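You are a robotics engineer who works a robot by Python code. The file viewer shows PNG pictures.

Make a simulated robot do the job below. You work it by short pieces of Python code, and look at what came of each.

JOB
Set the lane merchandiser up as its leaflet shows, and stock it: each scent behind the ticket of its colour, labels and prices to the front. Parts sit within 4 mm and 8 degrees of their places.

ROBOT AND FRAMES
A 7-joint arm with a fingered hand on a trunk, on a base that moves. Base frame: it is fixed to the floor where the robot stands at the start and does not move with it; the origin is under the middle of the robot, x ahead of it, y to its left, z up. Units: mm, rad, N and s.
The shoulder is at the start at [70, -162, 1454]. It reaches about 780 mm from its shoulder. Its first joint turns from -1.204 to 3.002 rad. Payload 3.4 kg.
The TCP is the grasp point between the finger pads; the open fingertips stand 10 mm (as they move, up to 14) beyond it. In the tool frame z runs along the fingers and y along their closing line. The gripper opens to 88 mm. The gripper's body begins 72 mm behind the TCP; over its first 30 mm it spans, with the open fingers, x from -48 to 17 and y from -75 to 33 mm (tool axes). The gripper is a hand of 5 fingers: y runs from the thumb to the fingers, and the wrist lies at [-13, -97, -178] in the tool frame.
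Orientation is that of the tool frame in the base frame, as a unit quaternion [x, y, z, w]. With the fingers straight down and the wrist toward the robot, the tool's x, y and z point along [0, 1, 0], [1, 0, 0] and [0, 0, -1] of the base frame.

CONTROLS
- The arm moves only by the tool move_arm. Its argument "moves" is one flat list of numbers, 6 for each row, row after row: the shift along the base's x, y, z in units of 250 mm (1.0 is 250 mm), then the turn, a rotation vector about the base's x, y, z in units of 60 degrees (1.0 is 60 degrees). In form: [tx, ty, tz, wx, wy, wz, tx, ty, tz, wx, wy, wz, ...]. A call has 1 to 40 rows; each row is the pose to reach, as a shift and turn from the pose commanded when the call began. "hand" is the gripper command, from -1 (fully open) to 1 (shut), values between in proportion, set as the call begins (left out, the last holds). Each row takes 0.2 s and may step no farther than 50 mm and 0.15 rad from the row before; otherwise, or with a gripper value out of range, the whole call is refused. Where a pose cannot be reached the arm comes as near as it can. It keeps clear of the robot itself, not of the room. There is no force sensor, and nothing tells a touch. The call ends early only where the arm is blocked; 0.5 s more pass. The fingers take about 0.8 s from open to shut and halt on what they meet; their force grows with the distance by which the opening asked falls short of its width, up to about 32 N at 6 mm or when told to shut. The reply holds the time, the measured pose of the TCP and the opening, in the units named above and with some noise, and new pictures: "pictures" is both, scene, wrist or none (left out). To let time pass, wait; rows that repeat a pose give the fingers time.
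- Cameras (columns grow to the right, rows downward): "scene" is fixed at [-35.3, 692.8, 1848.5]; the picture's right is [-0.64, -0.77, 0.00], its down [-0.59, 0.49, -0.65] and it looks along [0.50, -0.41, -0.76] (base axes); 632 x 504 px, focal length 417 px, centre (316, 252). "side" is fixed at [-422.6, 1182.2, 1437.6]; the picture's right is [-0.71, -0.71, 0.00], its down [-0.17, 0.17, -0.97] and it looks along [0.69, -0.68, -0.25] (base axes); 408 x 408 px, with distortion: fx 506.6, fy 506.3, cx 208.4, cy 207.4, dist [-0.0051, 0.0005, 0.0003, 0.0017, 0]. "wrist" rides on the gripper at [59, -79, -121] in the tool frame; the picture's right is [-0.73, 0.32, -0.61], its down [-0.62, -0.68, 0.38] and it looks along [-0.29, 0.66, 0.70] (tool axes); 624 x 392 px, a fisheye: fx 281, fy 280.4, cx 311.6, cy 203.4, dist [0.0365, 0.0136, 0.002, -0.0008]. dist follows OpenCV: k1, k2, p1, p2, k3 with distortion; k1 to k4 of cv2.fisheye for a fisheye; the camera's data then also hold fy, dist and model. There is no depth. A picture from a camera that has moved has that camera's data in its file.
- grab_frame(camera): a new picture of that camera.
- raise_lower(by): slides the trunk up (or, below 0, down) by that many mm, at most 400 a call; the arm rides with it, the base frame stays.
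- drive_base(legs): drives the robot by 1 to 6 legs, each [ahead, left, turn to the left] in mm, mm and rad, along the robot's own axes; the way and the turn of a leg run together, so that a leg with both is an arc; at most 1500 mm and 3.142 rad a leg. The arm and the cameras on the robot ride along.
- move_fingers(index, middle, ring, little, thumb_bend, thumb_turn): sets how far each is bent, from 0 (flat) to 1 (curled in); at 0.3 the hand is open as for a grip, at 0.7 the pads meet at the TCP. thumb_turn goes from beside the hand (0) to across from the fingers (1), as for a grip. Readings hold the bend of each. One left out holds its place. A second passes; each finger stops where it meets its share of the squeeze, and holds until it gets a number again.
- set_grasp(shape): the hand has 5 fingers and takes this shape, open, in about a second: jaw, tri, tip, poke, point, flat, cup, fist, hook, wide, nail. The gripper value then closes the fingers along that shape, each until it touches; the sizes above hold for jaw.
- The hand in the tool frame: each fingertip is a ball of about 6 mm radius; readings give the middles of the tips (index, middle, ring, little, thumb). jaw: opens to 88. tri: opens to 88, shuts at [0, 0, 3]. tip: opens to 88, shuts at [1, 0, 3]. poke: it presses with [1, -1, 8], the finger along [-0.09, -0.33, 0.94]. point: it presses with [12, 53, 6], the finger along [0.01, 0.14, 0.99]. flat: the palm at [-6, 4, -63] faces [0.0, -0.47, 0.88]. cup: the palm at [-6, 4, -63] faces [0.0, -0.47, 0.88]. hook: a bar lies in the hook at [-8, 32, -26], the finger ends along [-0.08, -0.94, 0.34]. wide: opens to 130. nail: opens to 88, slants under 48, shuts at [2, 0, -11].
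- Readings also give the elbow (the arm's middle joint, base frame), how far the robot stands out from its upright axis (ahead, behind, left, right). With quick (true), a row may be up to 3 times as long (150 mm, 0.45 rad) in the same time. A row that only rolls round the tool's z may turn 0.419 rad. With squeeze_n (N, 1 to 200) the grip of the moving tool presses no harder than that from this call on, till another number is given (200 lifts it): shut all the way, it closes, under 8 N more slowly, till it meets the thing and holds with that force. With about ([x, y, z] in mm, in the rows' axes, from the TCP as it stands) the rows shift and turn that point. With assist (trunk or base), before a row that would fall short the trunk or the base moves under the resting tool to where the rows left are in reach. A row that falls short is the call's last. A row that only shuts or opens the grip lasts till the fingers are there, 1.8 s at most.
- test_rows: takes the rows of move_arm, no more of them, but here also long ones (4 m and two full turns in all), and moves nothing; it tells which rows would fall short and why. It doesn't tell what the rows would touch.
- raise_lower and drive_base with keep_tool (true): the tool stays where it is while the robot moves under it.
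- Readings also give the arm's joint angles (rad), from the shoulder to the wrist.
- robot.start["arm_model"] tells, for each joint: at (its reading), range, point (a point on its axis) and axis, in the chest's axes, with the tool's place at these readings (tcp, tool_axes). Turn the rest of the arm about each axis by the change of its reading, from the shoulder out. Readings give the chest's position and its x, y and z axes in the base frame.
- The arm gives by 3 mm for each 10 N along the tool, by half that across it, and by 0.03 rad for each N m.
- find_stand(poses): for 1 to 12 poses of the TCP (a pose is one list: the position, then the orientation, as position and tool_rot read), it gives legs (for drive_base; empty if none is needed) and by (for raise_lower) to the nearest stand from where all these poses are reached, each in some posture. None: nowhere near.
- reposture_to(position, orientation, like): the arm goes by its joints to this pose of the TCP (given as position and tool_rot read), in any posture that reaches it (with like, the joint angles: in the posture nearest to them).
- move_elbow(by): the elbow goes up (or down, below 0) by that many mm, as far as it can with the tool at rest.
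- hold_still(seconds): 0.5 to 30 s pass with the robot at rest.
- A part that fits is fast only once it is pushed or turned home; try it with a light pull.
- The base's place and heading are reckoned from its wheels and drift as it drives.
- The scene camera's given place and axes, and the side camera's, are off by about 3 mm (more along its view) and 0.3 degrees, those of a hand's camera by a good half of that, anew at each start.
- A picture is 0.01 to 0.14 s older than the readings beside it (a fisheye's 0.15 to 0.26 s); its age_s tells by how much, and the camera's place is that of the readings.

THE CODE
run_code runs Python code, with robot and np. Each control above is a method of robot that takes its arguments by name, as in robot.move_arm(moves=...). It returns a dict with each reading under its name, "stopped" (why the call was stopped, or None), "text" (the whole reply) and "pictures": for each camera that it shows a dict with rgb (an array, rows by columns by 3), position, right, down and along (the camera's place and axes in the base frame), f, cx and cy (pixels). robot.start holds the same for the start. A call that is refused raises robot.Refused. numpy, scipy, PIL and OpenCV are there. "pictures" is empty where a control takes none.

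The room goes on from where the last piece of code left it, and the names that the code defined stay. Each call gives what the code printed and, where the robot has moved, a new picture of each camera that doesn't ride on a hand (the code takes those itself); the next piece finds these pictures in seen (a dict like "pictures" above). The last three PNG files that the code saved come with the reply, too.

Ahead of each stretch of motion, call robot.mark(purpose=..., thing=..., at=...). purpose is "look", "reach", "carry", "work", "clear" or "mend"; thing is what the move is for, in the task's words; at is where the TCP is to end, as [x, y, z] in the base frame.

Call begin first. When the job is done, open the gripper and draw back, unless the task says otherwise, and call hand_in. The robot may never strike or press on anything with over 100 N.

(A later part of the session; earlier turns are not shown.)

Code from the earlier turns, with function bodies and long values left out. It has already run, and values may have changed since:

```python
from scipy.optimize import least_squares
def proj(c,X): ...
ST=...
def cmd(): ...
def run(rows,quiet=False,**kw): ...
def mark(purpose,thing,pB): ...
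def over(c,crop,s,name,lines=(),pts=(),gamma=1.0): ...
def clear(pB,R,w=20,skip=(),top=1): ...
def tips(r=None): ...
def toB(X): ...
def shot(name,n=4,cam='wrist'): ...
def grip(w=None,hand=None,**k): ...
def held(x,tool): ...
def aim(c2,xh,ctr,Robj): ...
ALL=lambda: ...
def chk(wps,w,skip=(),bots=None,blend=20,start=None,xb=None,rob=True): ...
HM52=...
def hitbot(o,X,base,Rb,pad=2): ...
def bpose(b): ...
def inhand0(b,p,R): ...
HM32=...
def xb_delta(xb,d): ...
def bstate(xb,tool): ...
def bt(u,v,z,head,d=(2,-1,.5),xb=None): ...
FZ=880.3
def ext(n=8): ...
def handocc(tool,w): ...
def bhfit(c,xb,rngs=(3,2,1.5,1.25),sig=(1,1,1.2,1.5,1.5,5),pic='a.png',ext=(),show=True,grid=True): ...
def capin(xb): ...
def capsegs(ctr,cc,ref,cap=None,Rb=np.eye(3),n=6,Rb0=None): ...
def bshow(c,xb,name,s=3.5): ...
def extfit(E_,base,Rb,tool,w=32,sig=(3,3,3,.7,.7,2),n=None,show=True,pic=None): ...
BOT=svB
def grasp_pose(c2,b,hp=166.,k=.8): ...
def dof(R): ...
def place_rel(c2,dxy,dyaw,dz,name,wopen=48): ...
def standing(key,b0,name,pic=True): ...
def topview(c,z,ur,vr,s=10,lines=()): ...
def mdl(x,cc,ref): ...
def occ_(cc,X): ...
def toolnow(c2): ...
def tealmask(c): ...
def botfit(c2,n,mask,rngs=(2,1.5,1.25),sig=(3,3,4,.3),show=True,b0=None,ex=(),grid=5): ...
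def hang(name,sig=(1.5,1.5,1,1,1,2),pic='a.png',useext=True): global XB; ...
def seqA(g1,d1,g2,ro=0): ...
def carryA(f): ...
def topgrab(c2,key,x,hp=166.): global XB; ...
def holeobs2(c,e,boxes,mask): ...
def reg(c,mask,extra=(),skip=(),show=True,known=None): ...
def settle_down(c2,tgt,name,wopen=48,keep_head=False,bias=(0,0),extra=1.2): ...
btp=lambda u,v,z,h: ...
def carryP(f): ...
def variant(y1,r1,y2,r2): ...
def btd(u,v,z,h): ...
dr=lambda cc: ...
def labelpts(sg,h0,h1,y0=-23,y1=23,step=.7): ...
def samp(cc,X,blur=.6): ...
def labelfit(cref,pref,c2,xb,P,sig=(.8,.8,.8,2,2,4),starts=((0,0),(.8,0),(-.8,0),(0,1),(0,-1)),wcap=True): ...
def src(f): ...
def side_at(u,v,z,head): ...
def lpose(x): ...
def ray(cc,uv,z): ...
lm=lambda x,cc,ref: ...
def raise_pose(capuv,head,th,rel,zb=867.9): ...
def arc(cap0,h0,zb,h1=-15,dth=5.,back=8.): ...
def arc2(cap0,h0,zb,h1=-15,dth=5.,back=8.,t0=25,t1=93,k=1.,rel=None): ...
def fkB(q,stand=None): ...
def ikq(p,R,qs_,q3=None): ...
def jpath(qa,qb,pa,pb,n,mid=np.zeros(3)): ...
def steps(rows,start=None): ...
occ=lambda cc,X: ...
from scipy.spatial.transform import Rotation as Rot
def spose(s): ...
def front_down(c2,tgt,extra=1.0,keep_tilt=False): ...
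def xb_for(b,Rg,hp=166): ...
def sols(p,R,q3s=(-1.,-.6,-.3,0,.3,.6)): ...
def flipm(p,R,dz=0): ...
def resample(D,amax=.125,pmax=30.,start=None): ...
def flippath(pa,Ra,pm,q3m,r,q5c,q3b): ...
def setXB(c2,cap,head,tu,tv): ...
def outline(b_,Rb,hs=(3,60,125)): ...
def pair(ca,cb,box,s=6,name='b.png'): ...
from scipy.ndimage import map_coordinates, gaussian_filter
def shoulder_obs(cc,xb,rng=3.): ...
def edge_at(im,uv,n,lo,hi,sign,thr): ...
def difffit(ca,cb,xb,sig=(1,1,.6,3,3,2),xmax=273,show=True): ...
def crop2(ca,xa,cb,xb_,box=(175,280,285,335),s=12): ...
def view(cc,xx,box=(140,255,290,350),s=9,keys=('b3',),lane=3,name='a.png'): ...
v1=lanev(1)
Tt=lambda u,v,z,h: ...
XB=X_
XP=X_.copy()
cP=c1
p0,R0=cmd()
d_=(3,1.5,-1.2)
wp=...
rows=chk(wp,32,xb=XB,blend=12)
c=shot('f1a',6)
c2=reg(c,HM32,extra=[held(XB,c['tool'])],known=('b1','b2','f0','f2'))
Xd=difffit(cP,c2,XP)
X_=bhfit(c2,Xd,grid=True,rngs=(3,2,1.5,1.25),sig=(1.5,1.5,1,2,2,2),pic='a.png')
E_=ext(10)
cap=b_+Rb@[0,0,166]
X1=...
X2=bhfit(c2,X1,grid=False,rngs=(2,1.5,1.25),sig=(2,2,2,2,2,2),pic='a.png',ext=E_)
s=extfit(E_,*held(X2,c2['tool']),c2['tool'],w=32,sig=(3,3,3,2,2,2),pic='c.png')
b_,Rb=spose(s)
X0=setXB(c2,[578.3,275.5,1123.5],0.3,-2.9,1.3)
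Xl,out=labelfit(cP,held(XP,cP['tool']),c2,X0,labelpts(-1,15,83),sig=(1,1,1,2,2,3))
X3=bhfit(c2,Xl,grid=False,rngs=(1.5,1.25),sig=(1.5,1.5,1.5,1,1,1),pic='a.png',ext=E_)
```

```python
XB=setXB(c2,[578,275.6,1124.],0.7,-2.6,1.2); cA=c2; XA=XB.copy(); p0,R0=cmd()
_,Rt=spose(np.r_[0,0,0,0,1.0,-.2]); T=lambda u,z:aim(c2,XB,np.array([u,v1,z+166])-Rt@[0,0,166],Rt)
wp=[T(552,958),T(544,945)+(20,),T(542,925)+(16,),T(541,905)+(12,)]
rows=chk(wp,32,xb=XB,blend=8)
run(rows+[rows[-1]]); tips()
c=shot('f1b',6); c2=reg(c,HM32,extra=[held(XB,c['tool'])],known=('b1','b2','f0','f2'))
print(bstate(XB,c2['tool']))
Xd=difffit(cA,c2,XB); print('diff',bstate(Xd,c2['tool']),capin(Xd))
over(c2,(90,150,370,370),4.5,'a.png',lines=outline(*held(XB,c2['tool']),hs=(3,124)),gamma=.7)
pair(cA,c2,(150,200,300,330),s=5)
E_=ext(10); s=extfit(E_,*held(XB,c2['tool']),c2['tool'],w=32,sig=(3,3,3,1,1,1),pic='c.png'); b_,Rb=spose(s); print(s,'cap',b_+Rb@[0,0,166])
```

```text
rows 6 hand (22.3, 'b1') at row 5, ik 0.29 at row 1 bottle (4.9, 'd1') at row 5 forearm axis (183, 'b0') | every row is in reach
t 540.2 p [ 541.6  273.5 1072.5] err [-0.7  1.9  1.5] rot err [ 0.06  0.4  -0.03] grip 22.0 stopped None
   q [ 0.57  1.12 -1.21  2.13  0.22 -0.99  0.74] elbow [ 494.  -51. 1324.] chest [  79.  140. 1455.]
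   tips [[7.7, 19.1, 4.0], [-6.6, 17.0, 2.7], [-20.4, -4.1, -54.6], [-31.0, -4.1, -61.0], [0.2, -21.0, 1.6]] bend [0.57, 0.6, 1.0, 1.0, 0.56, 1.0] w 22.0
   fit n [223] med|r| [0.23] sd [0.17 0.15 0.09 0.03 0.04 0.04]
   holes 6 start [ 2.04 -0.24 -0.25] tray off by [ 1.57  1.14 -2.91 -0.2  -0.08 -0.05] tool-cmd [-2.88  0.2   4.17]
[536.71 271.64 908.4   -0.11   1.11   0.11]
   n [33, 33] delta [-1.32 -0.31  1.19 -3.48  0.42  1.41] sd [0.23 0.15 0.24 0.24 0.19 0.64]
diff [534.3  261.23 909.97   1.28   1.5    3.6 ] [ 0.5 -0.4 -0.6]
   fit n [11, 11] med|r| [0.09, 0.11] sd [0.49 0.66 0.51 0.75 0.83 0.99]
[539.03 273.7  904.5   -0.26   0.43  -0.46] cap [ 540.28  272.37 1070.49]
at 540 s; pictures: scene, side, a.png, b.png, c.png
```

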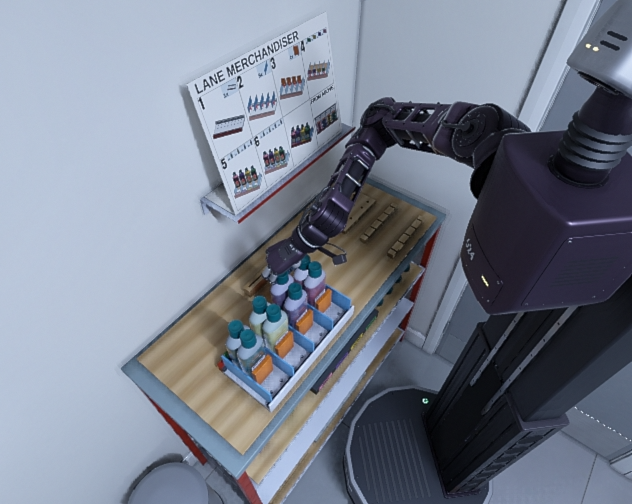

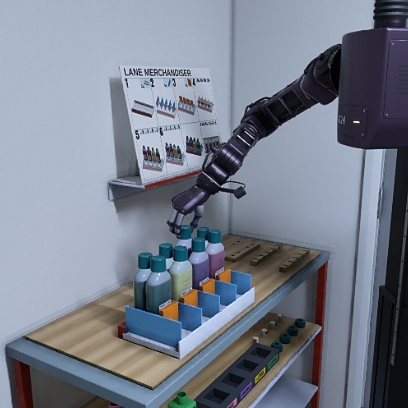

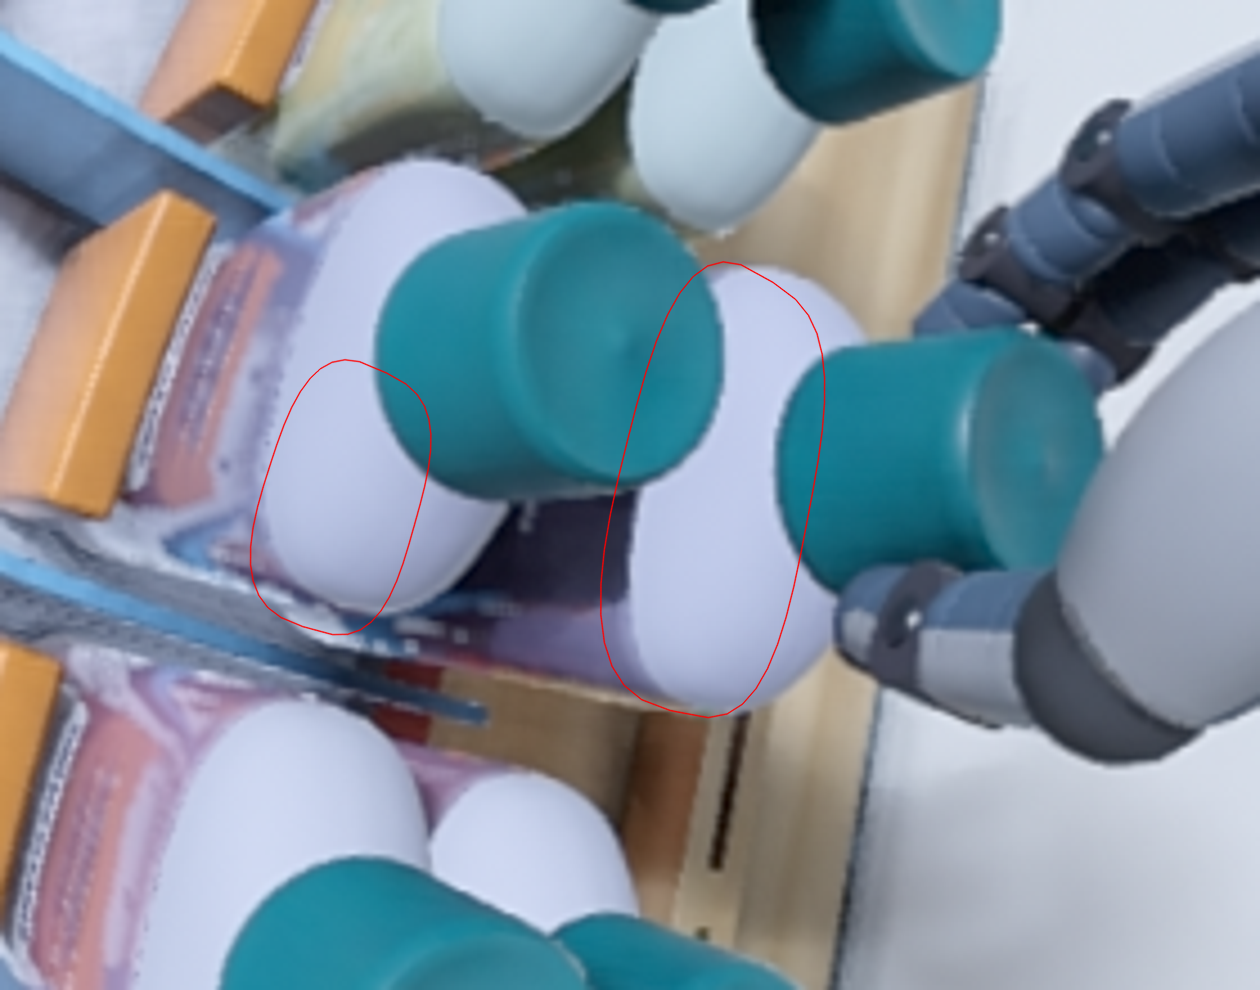

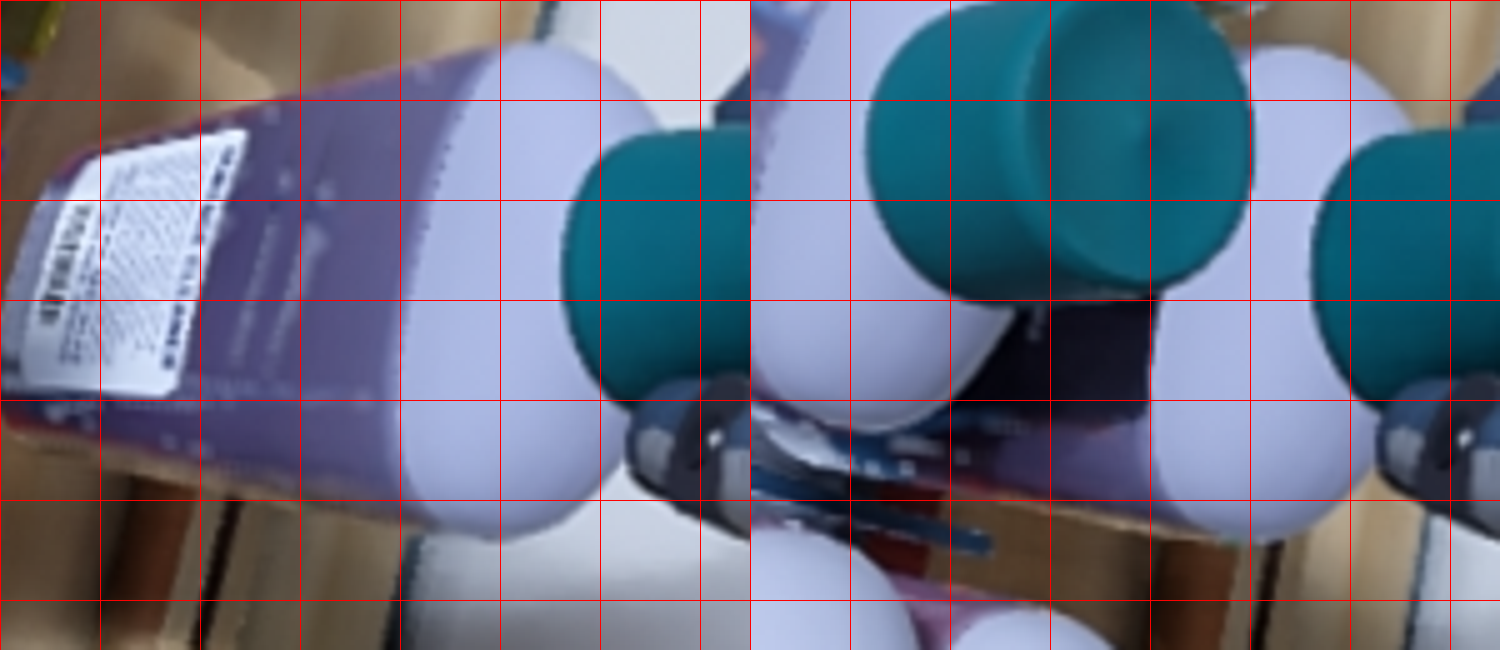

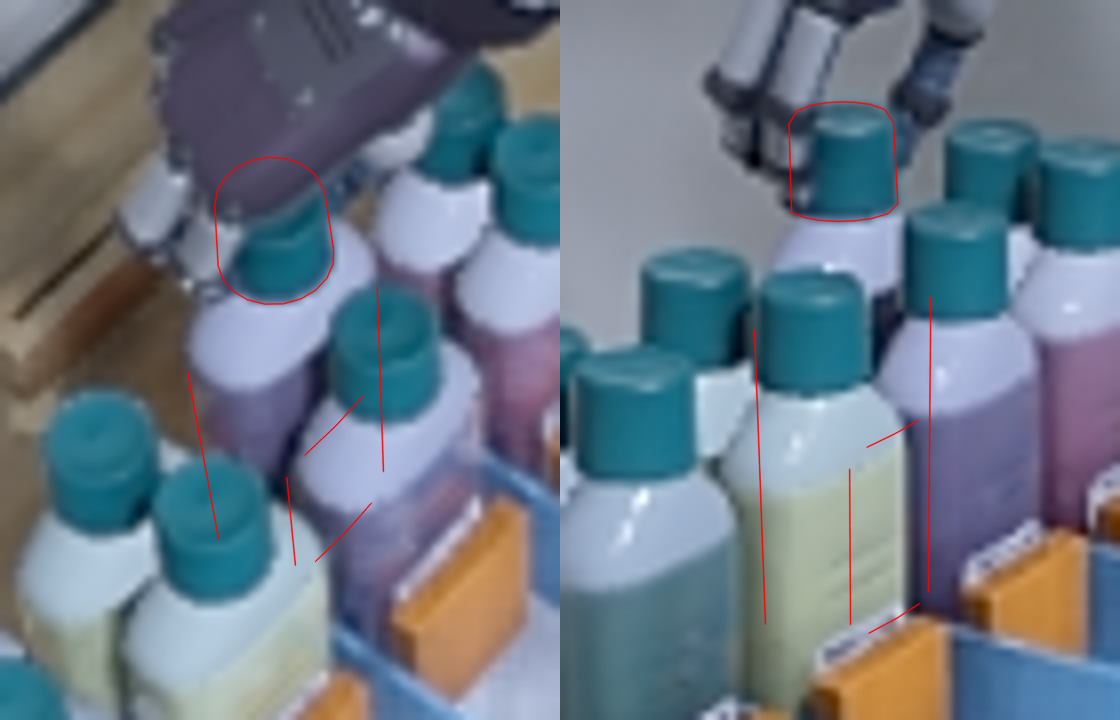

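```python
def difffit2(ca,cb,xb,sig=(.6,.6,.5,2,2,1),hside=(45,112)):
    b_,Rb=held(xb,ca['tool']); obs=[]; bb,RR=held(xb,cb['tool'])
    vis=lambda Pl:np.array([not any(hitbot(cb['position'],bb+RR@q,*bpose(b),pad=2.5) for b in BOT.values()) for q in Pl])
    Pl,uv,n,oa=shoulder_obs(ca,xb); _,_,_,ob=shoulder_obs(cb,xb); ok=np.isfinite(oa+ob)&vis(Pl)&(np.abs(ob-oa)<2.5)&((uv[:,0]<245)|(uv[:,1]>300)|(uv[:,1]<215)); obs.append((Pl[ok],n[ok],(ob-oa)[ok]))
    S_=np.array([s[:2] for s in capsegs(b_,ca,b_,Rb=Rb)]); P=np.vstack([S_[:,0]*(1-t)+S_[:,1]*t for t in (.17,.5,.83)]); T_=np.vstack([S_[:,1]-S_[:,0]]*3)
    uv=proj(ca,P); tg=proj(ca,P+T_*.01)-uv; n=np.c_[tg[:,1],-tg[:,0]]; n/=np.linalg.norm(n,axis=1)[:,None]; n*=np.sign(((uv-uv.mean(0))*n).sum(1))[:,None]
    f=lambda cc:gaussian_filter(cc['rgb'][...,0].astype(float),.6)
    oa=edge_at(f(ca),uv,n,-3,3,1,3.); ob=edge_at(f(cb),uv,n,-3,3,1,3.); Pl=(P-b_)@Rb; ok=np.isfinite(oa+ob)&vis(Pl)&(np.abs(ob-oa)<1.5); obs.append((Pl[ok],n[ok],(ob-oa)[ok]))
    Pl=np.vstack([o[0] for o in obs]); n=np.vstack([o[1] for o in obs]); d=np.concatenate([o[2] for o in obs])
    def pr(x):
        b2,R2=held(xb_delta(xb,x),ca['tool']); return proj(ca,b2+Pl@R2.T)
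    u0=pr(np.zeros(6)); s=least_squares(lambda x:np.r_[(((pr(x)-u0)*n).sum(1)-d)/.3,x/np.array(sig)],np.zeros(6),loss='soft_l1')
    print('   n',[len(o[2]) for o in obs],'delta',s.x.round(2),'sd',np.sqrt(np.diag(np.linalg.pinv(s.jac.T@s.jac))).round(2))
    return xb_delta(xb,s.x)
Xd=difffit2(cA,c2,XA); print(bstate(Xd,c2['tool']),capin(Xd))
crop2(cA,XA,c2,Xd,box=(135,265,265,320),s=10)
view(c2,Xd,box=(85,235,265,335),s=7,keys=('b1',),lane=1,name='b.png')
```

```text
n [1, 33] delta [-0.11 -0.   -0.   -0.17 -0.46  0.12] sd [0.18 0.11 0.19 0.42 0.6  0.81]
[537.93 271.15 908.38   0.01   0.65   0.28] [-0.1  0.2  0.8]
at 540 s; pictures: a.png, b.png
```

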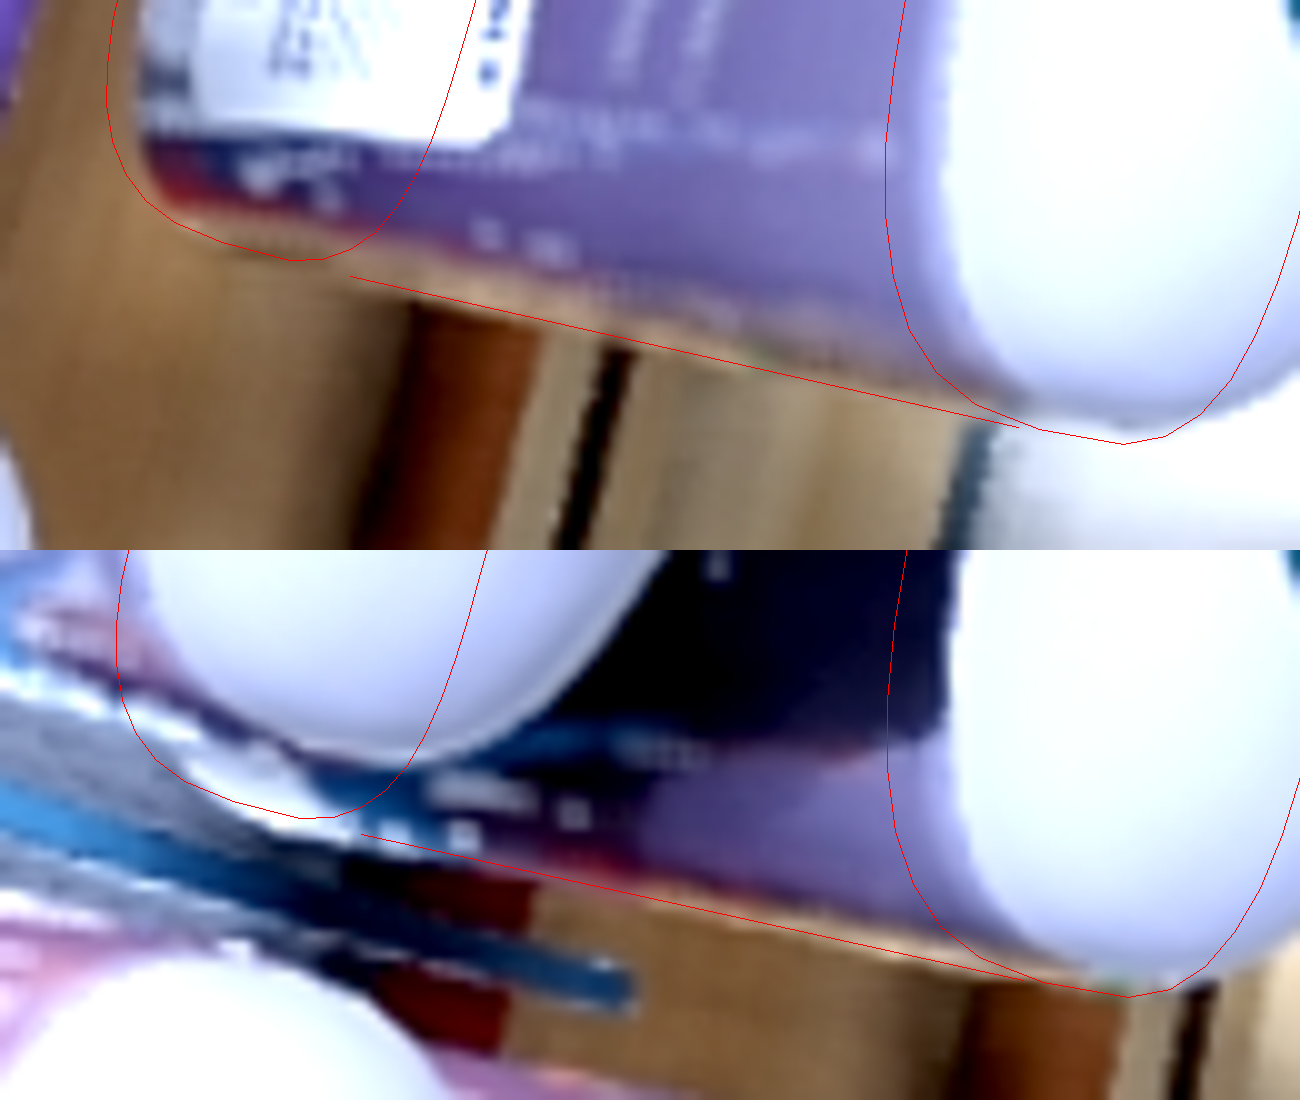

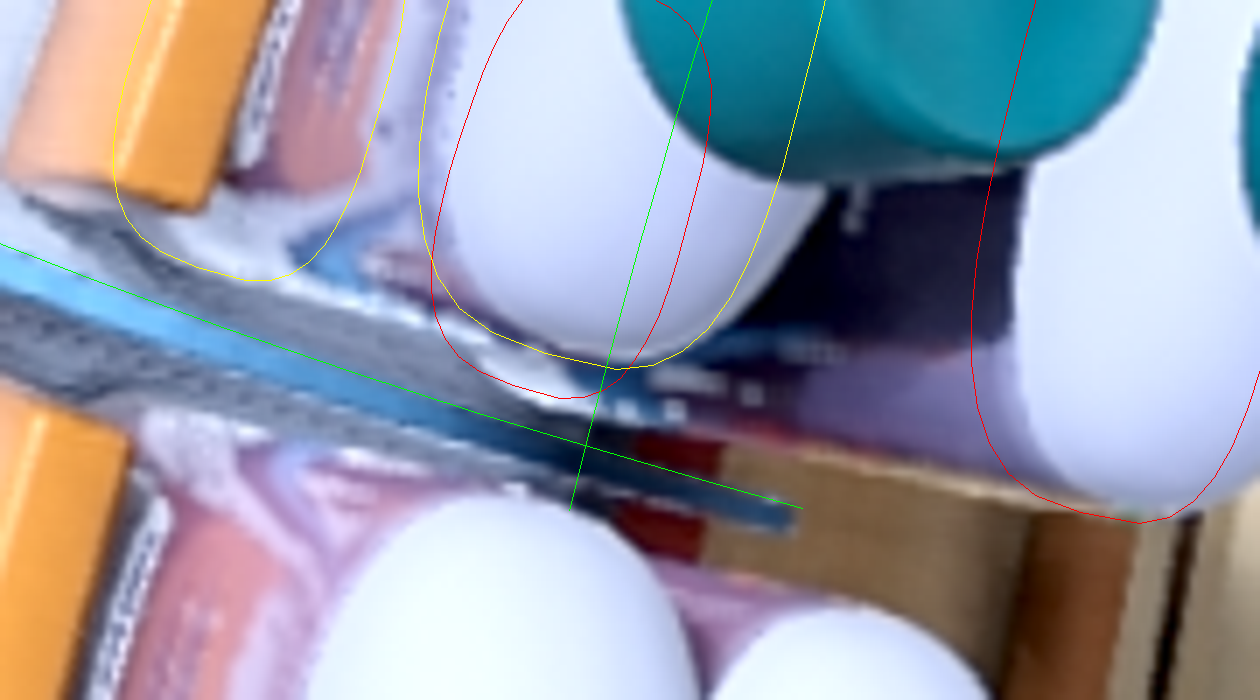

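```python
b_,Rb=held(Xd,c2['tool']); cap=b_+Rb@[0,0,166]; print(cap)
Xh=setXB(c2,cap,0.,-.9,.8); print(bstate(Xh,c2['tool']))
crop2(cA,XA,c2,Xh,box=(135,265,265,320),s=10)
```

```text
[ 539.82  271.95 1074.37]
[542.43 269.64 908.41   0.    -0.9    0.8 ]
at 540 s; pictures: a.png
```

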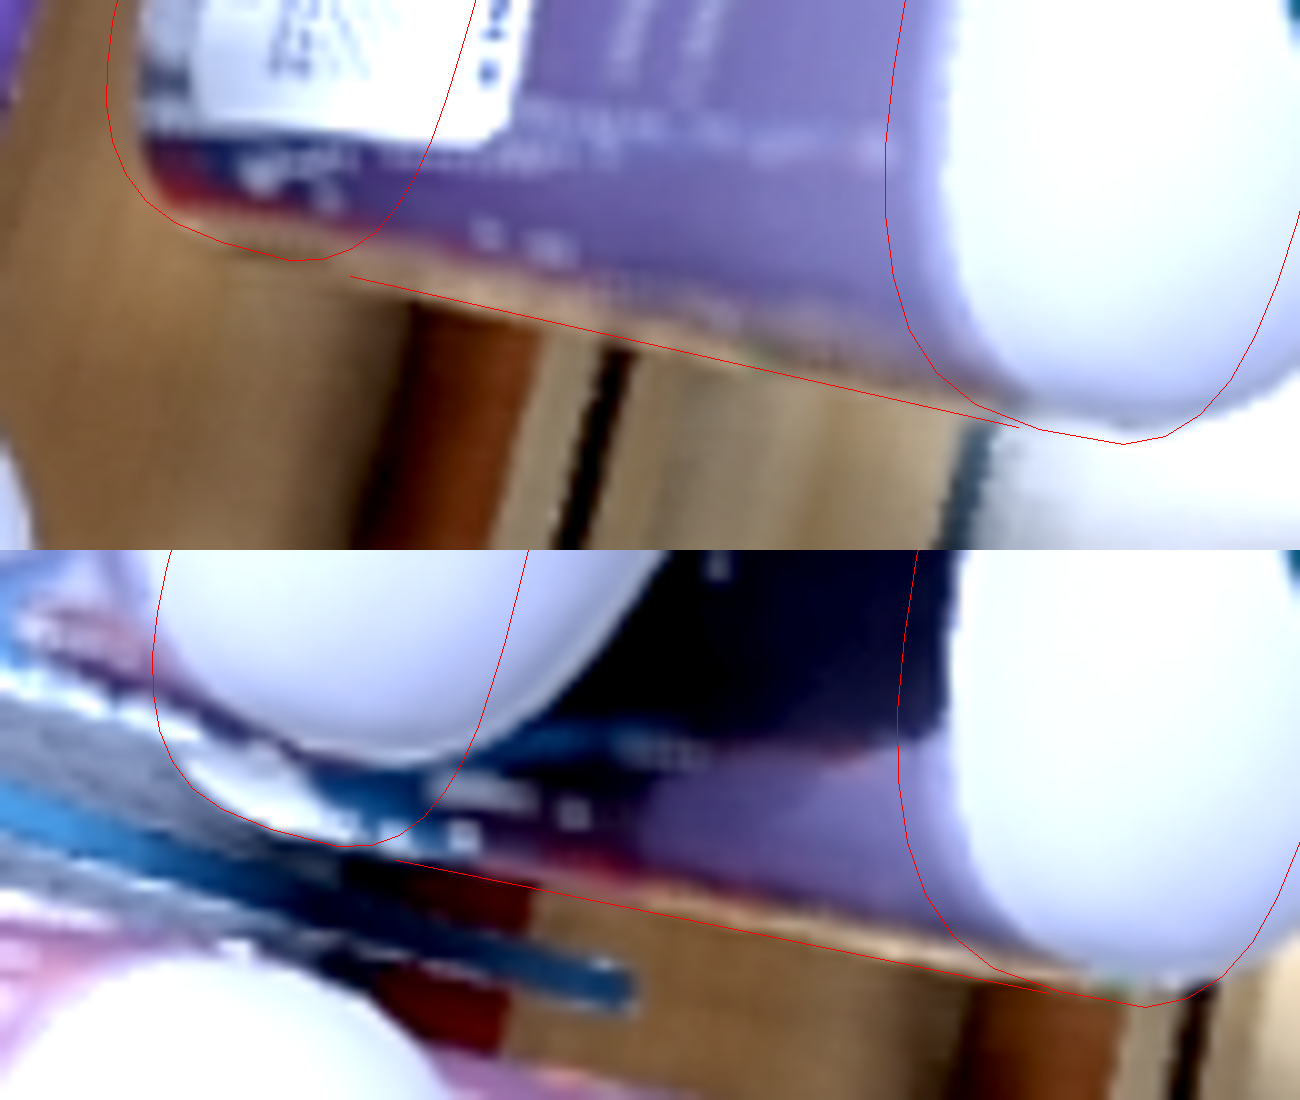

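```python
XB=setXB(c2,cap,0.,-.7,.7); cB=c2; XBB=XB.copy(); p0,R0=cmd()
_,Rt=spose(np.r_[0,0,0,0,.55,-.15]); p,R=aim(c2,XB,np.array([537.5,273.1,cap[2]-3])-Rt@[0,0,166],Rt); print(p-p0)
goal=toB(ST['last']['position'])[:2]+(p-p0)[:2]; rv=Rot.from_matrix(R@R0.T).as_rotvec()
r=run([(p0+(p-p0)*t,Rot.from_rotvec(rv*t).as_matrix()@R0) for t in (.5,1)]); print('left',goal-toB(r['position'])[:2])
c=shot('f1c',6); c2=reg(c,HM32,extra=[held(XB,c['tool'])],known=('b1','b2','f0','f2'))
print(bstate(XB,c2['tool']))
crop2(cB,XBB,c2,XB,box=(135,265,265,320),s=10)
view(c2,XB,box=(85,235,265,335),s=7,keys=('b1',),lane=1,name='b.png')
E_=ext(10); s=extfit(E_,*held(XB,c2['tool']),c2['tool'],w=32,sig=(3,3,3,.5,.5,1),pic=None); b_,Rb=spose(s); print(s,'cap',b_+Rb@[0,0,166])
```

```text
[-2.3   1.14 -2.99]
t 540.9 p [ 539.7  272.1 1069.1] err [-0.3 -0.7  1.1] rot err [ 0.18 -0.03 -0.14] grip 22.0 stopped None
   q [ 0.55  1.12 -1.2   2.12  0.21 -0.96  0.76] elbow [ 492.  -54. 1324.] chest [  79.  140. 1455.]
left [-0.38  2.59]
   fit n [220] med|r| [0.26] sd [0.17 0.14 0.09 0.03 0.04 0.04]
   holes 6 start [ 2.05 -0.26 -0.3 ] tray off by [ 2.56 -0.47 -0.24  0.14  0.19 -0.11] tool-cmd [-2.62 -0.18 -0.28]
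[537.73 272.94 900.92  -0.05   0.01  -0.07]
   fit n [9, 7] med|r| [0.12, 0.05] sd [0.55 0.73 0.53 0.48 0.48 0.99]
[538.68 273.9  900.7   -0.21  -0.14  -0.28] cap [ 538.27  273.09 1066.7 ]
at 541 s; pictures: scene, side, a.png, b.png
```

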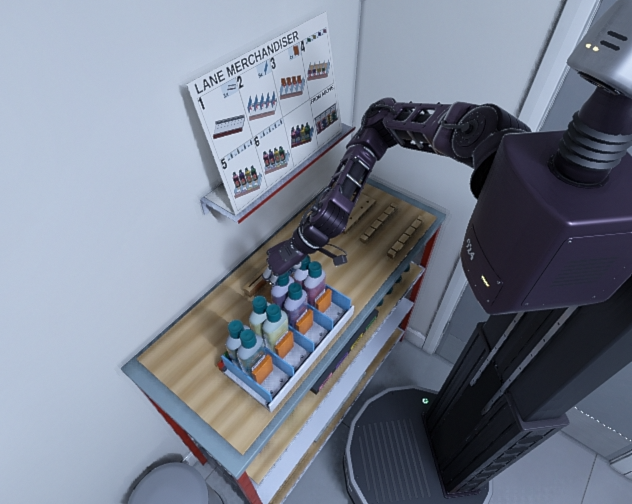

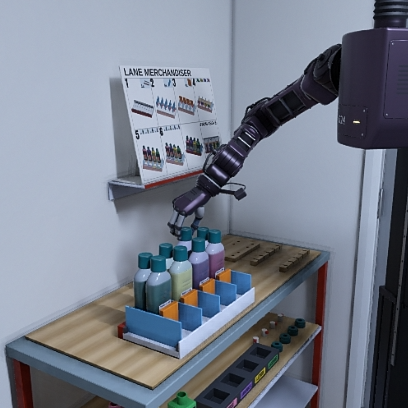

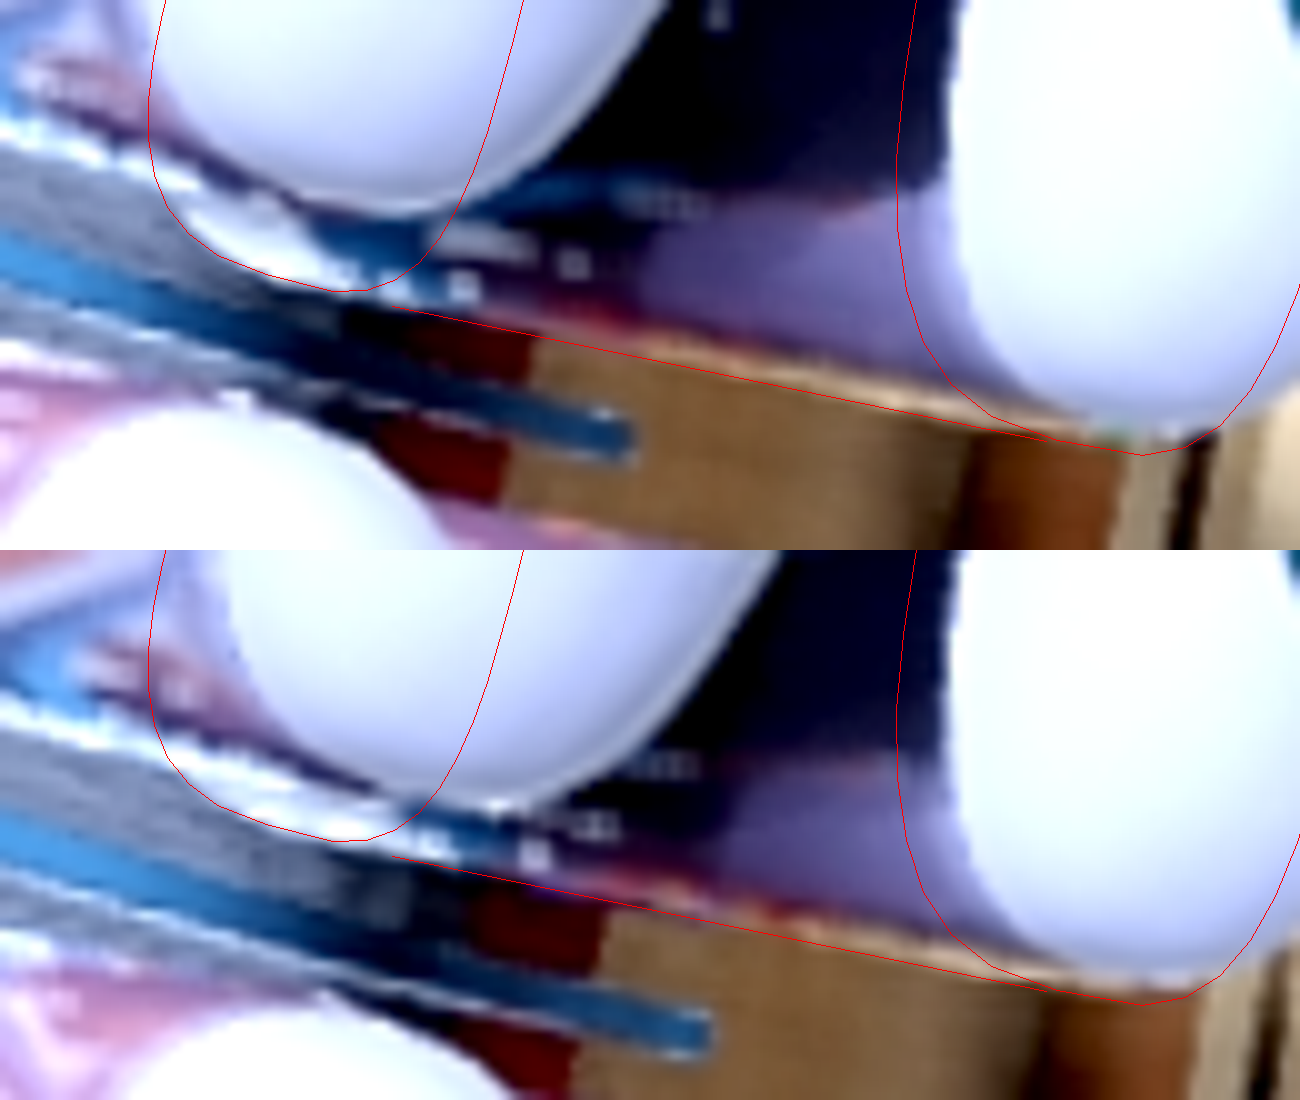

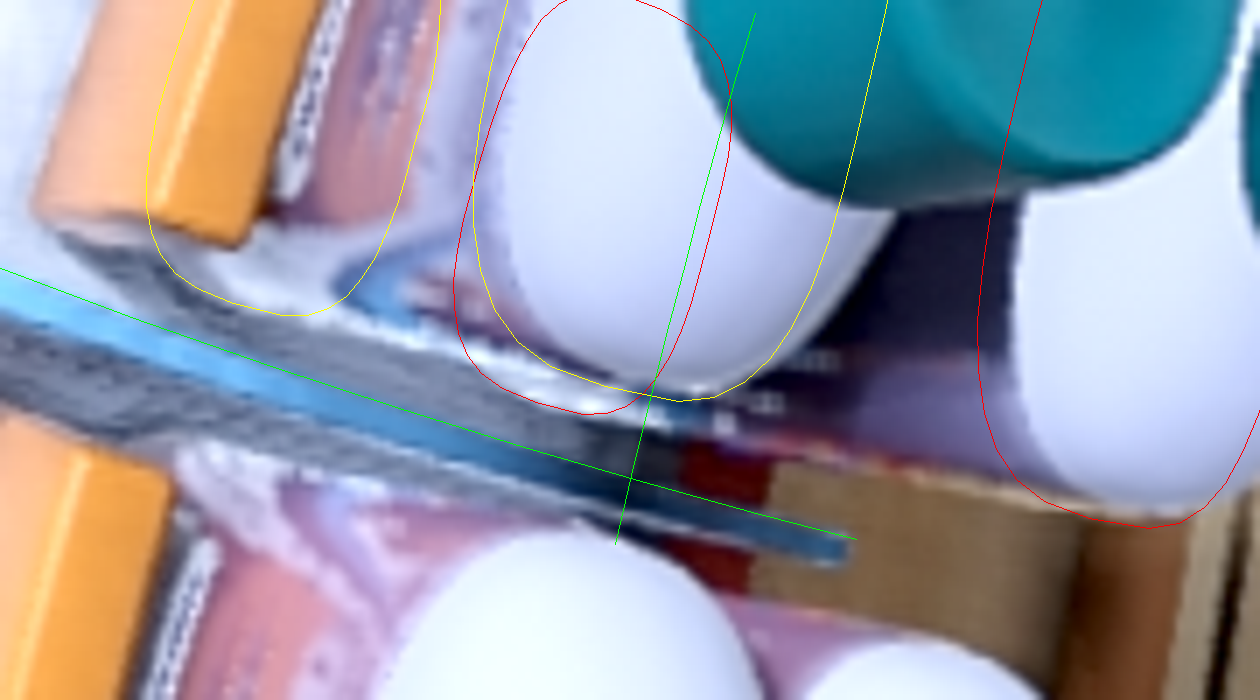

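```python
p0,R0=cmd(); g0=toB(ST['last']['position']); q_=p0+[-1.5,.2,0]; cB=c2
run([(q_-[0,0,z],R0) for z in (1,5,11,16.5,19.7,21.7)]); print(toB(ST['last']['position'])-g0)
c=shot('f1d',6); c2=reg(c,HM32,extra=[held(XB,c['tool'])],known=('b1','b2','f0','f2'))
print(bstate(XB,c2['tool']))
crop2(cB,XB,c2,XB,box=(135,265,265,320),s=10)
over(c2,(90,150,370,370),4.5,'b.png',lines=outline(*held(XB,c2['tool']),hs=(3,124)),gamma=.7)
E_=ext(10); s=extfit(E_,*held(XB,c2['tool']),c2['tool'],w=32,sig=(3,3,3,.5,.5,1),pic='c.png'); b_,Rb=spose(s); print(s,'cap',b_+Rb@[0,0,166])
```

```text
t 542.4 p [ 537.8  273.6 1048.4] err [-0.7  0.6  2.1] rot err [ 0.27 -0.05 -0.01] grip 22.0 stopped None
   q [ 0.52  1.09 -1.21  2.06  0.15 -0.92  0.78] elbow [ 485.  -48. 1317.] chest [  78.  139. 1453.]
[ -1.84   1.49 -20.7 ]
   fit n [214] med|r| [0.26] sd [0.16 0.13 0.08 0.03 0.04 0.04]
   holes 5 start [ 2.05 -0.26 -0.3 ] tray off by [ 2.16  0.53 -0.2  -0.16 -0.04 -0.11] tool-cmd [-2.82  0.46  0.59]
[535.51 274.69 880.09  -0.03   0.19  -0.39]
   fit n [2, 1] med|r| [0.05, 0.04] sd [2.12 1.66 1.14 0.5  0.5  1.  ]
[536.44 274.26 879.79  -0.03   0.19  -0.39] cap [ 536.99  273.13 1045.79]
at 542 s; pictures: scene, side, a.png, b.png, c.png
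```

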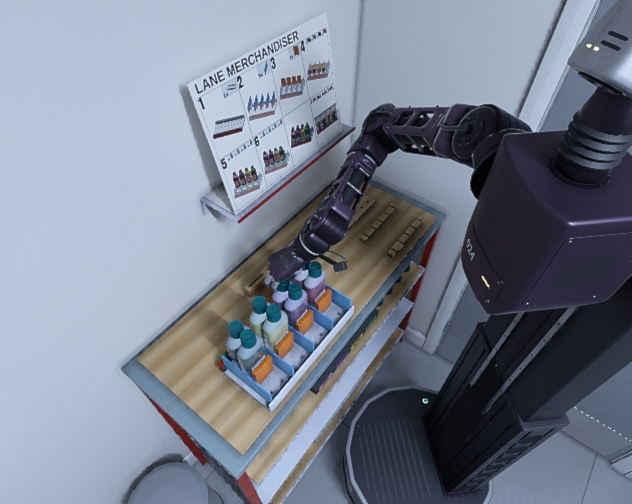

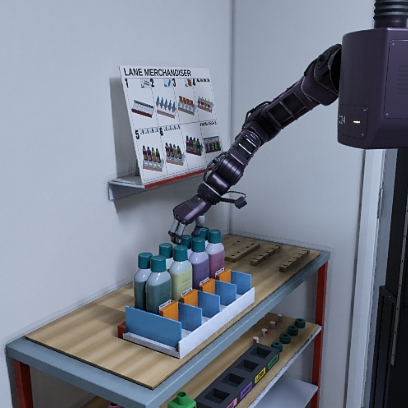

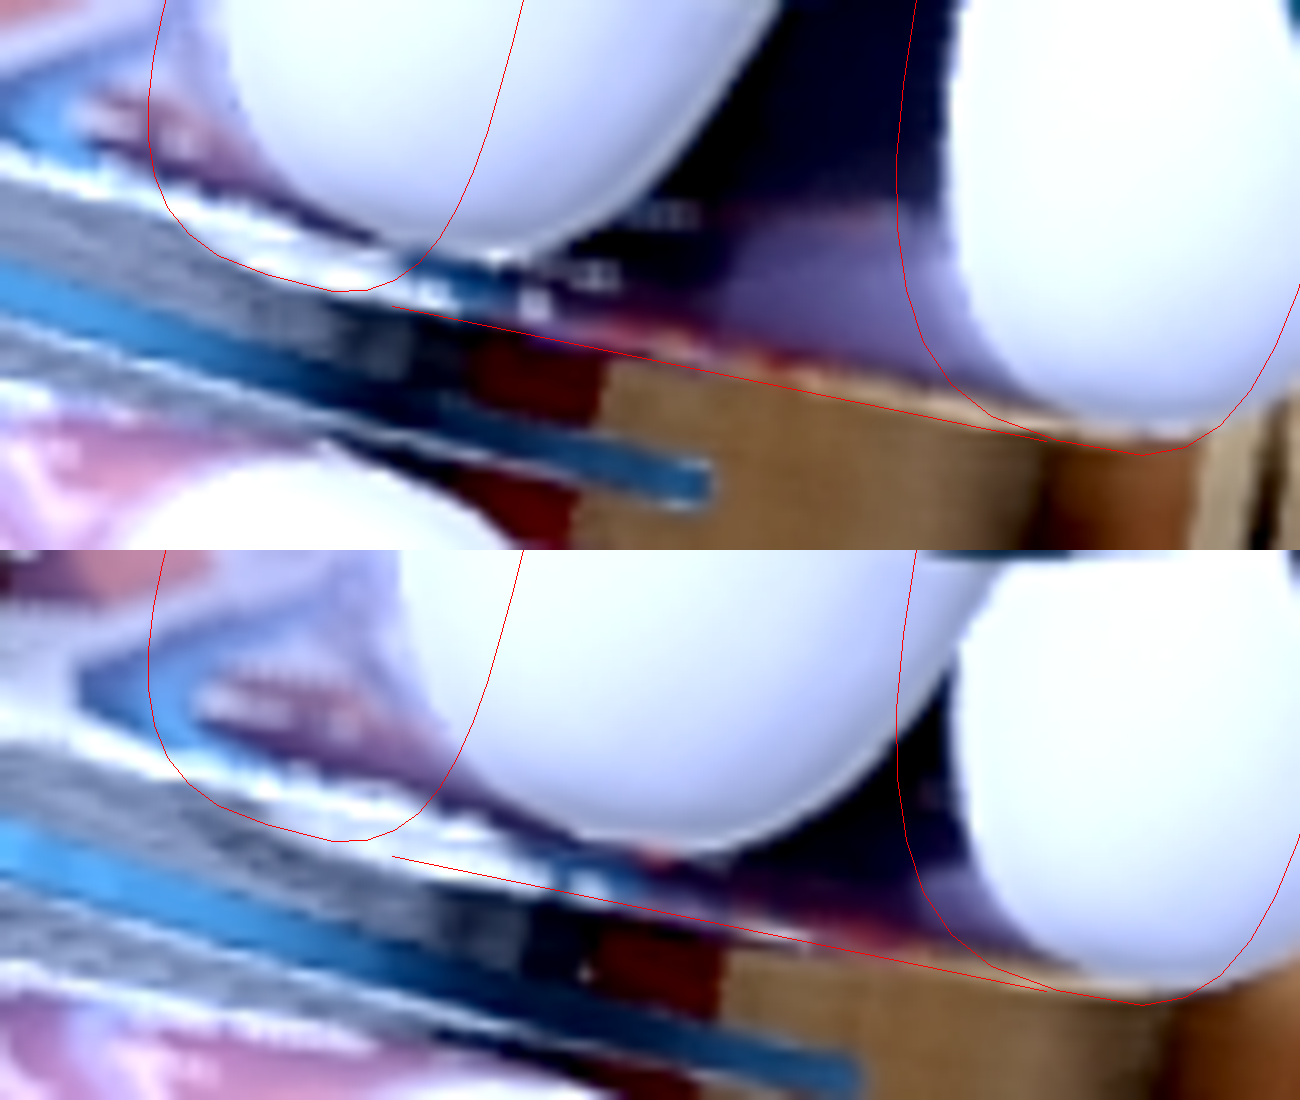

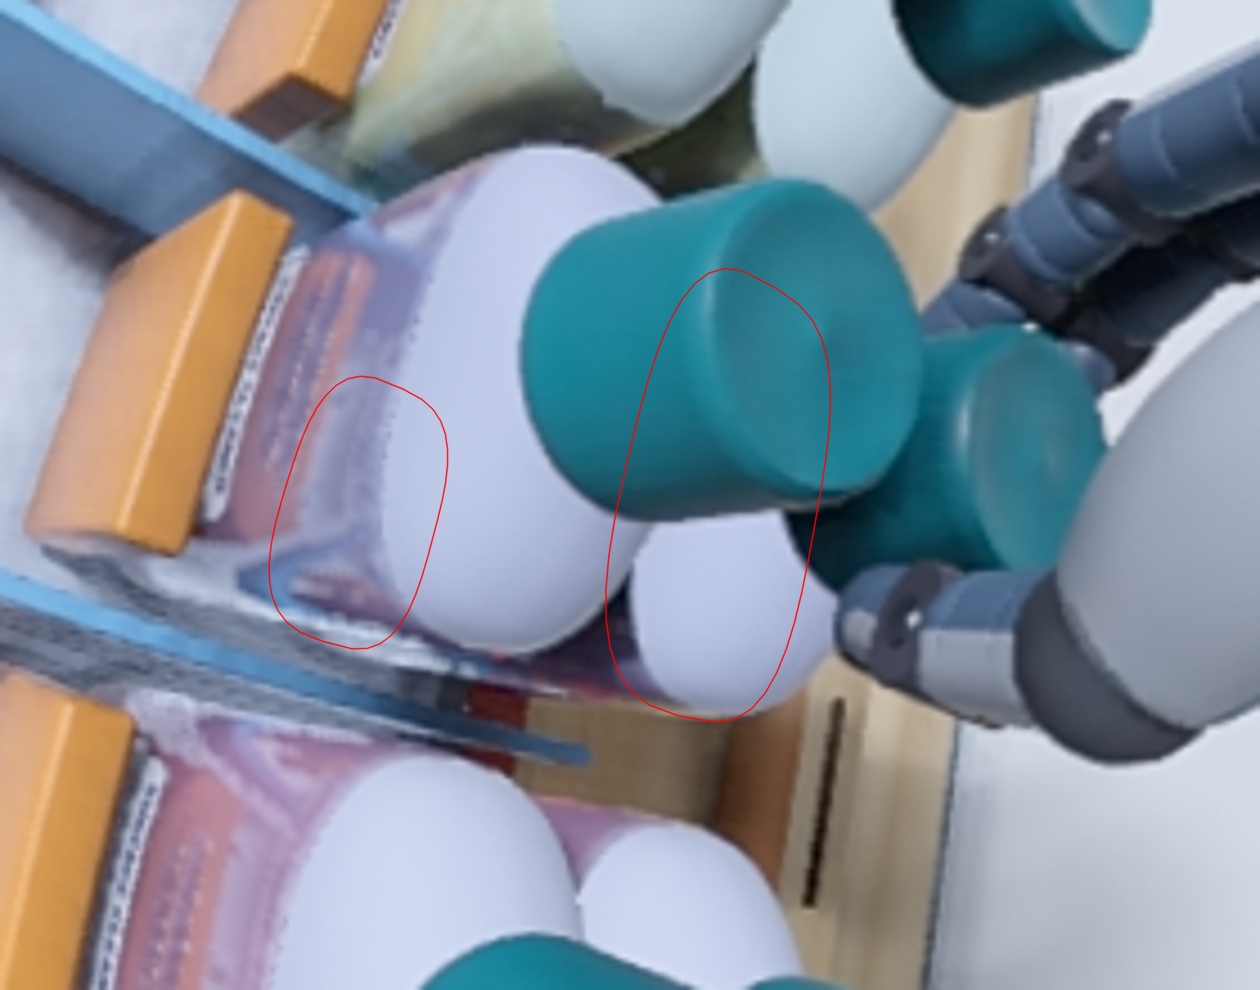

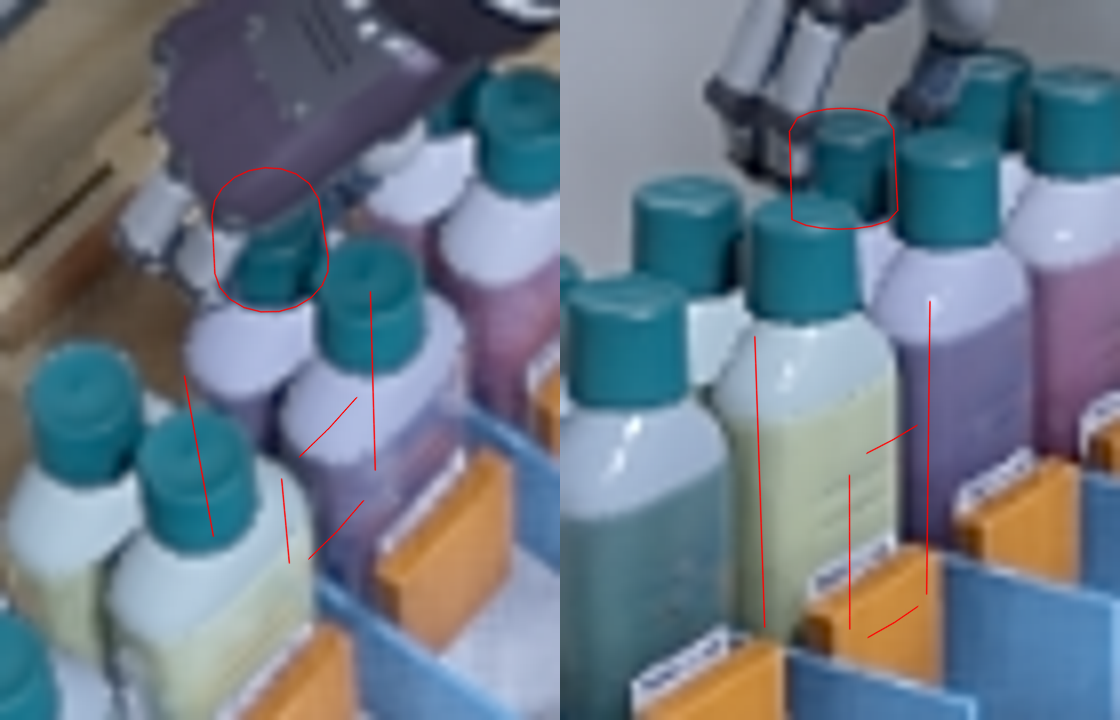

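```python
print(clear(*c2['tool'],46,top=3))
mark('clear','front lavender bottle',cmd()[0]+[0,0,30]); grip(46)
BOT['f1']=np.array([536.8,273.5,0.,FZ])
c=shot('f1s',6); c2=reg(c,HM52|HM32,known=('b1','b2','f0','f2')); E_=ext(10)
x,L=botfit(c2,'f1',HM52|HM32,grid=3,ex=E_,sig=(3,3,2,.3)); print(x)
over(c2,(90,130,390,370),4,'a.png',lines=L,gamma=.8); print(capin(inhand0(np.r_[x[:3],FZ],*c2['tool'])))
```

```text
[(8.9, 'b1'), (22.1, 'f2'), (26.4, 'f0')]
   tips [[7.2, 28.7, 3.5], [-6.6, 28.4, 3.4], [-21.1, -6.0, -47.4], [-31.2, -6.1, -52.7], [0.4, -30.3, 2.3]] bend [0.49, 0.49, 0.96, 0.97, 0.49, 1.0] w 46.5
   fit n [213] med|r| [0.25] sd [0.16 0.12 0.08 0.03 0.04 0.04]
   holes 5 start [ 2.06 -0.25 -0.3 ] tray off by [ 3.15 -0.11  0.83 -0.17 -0.01  0.02] tool-cmd [-3.61 -0.29 -0.27]
   fit n [19, 4, 3] med|r| [0.15, 0.09, 0.21] sd [0.43 0.12 1.95 0.26]
[538.08 274.02  -0.05 880.25]
[-2.5  2.4  0.5]
at 544 s; pictures: scene, side, a.png
```

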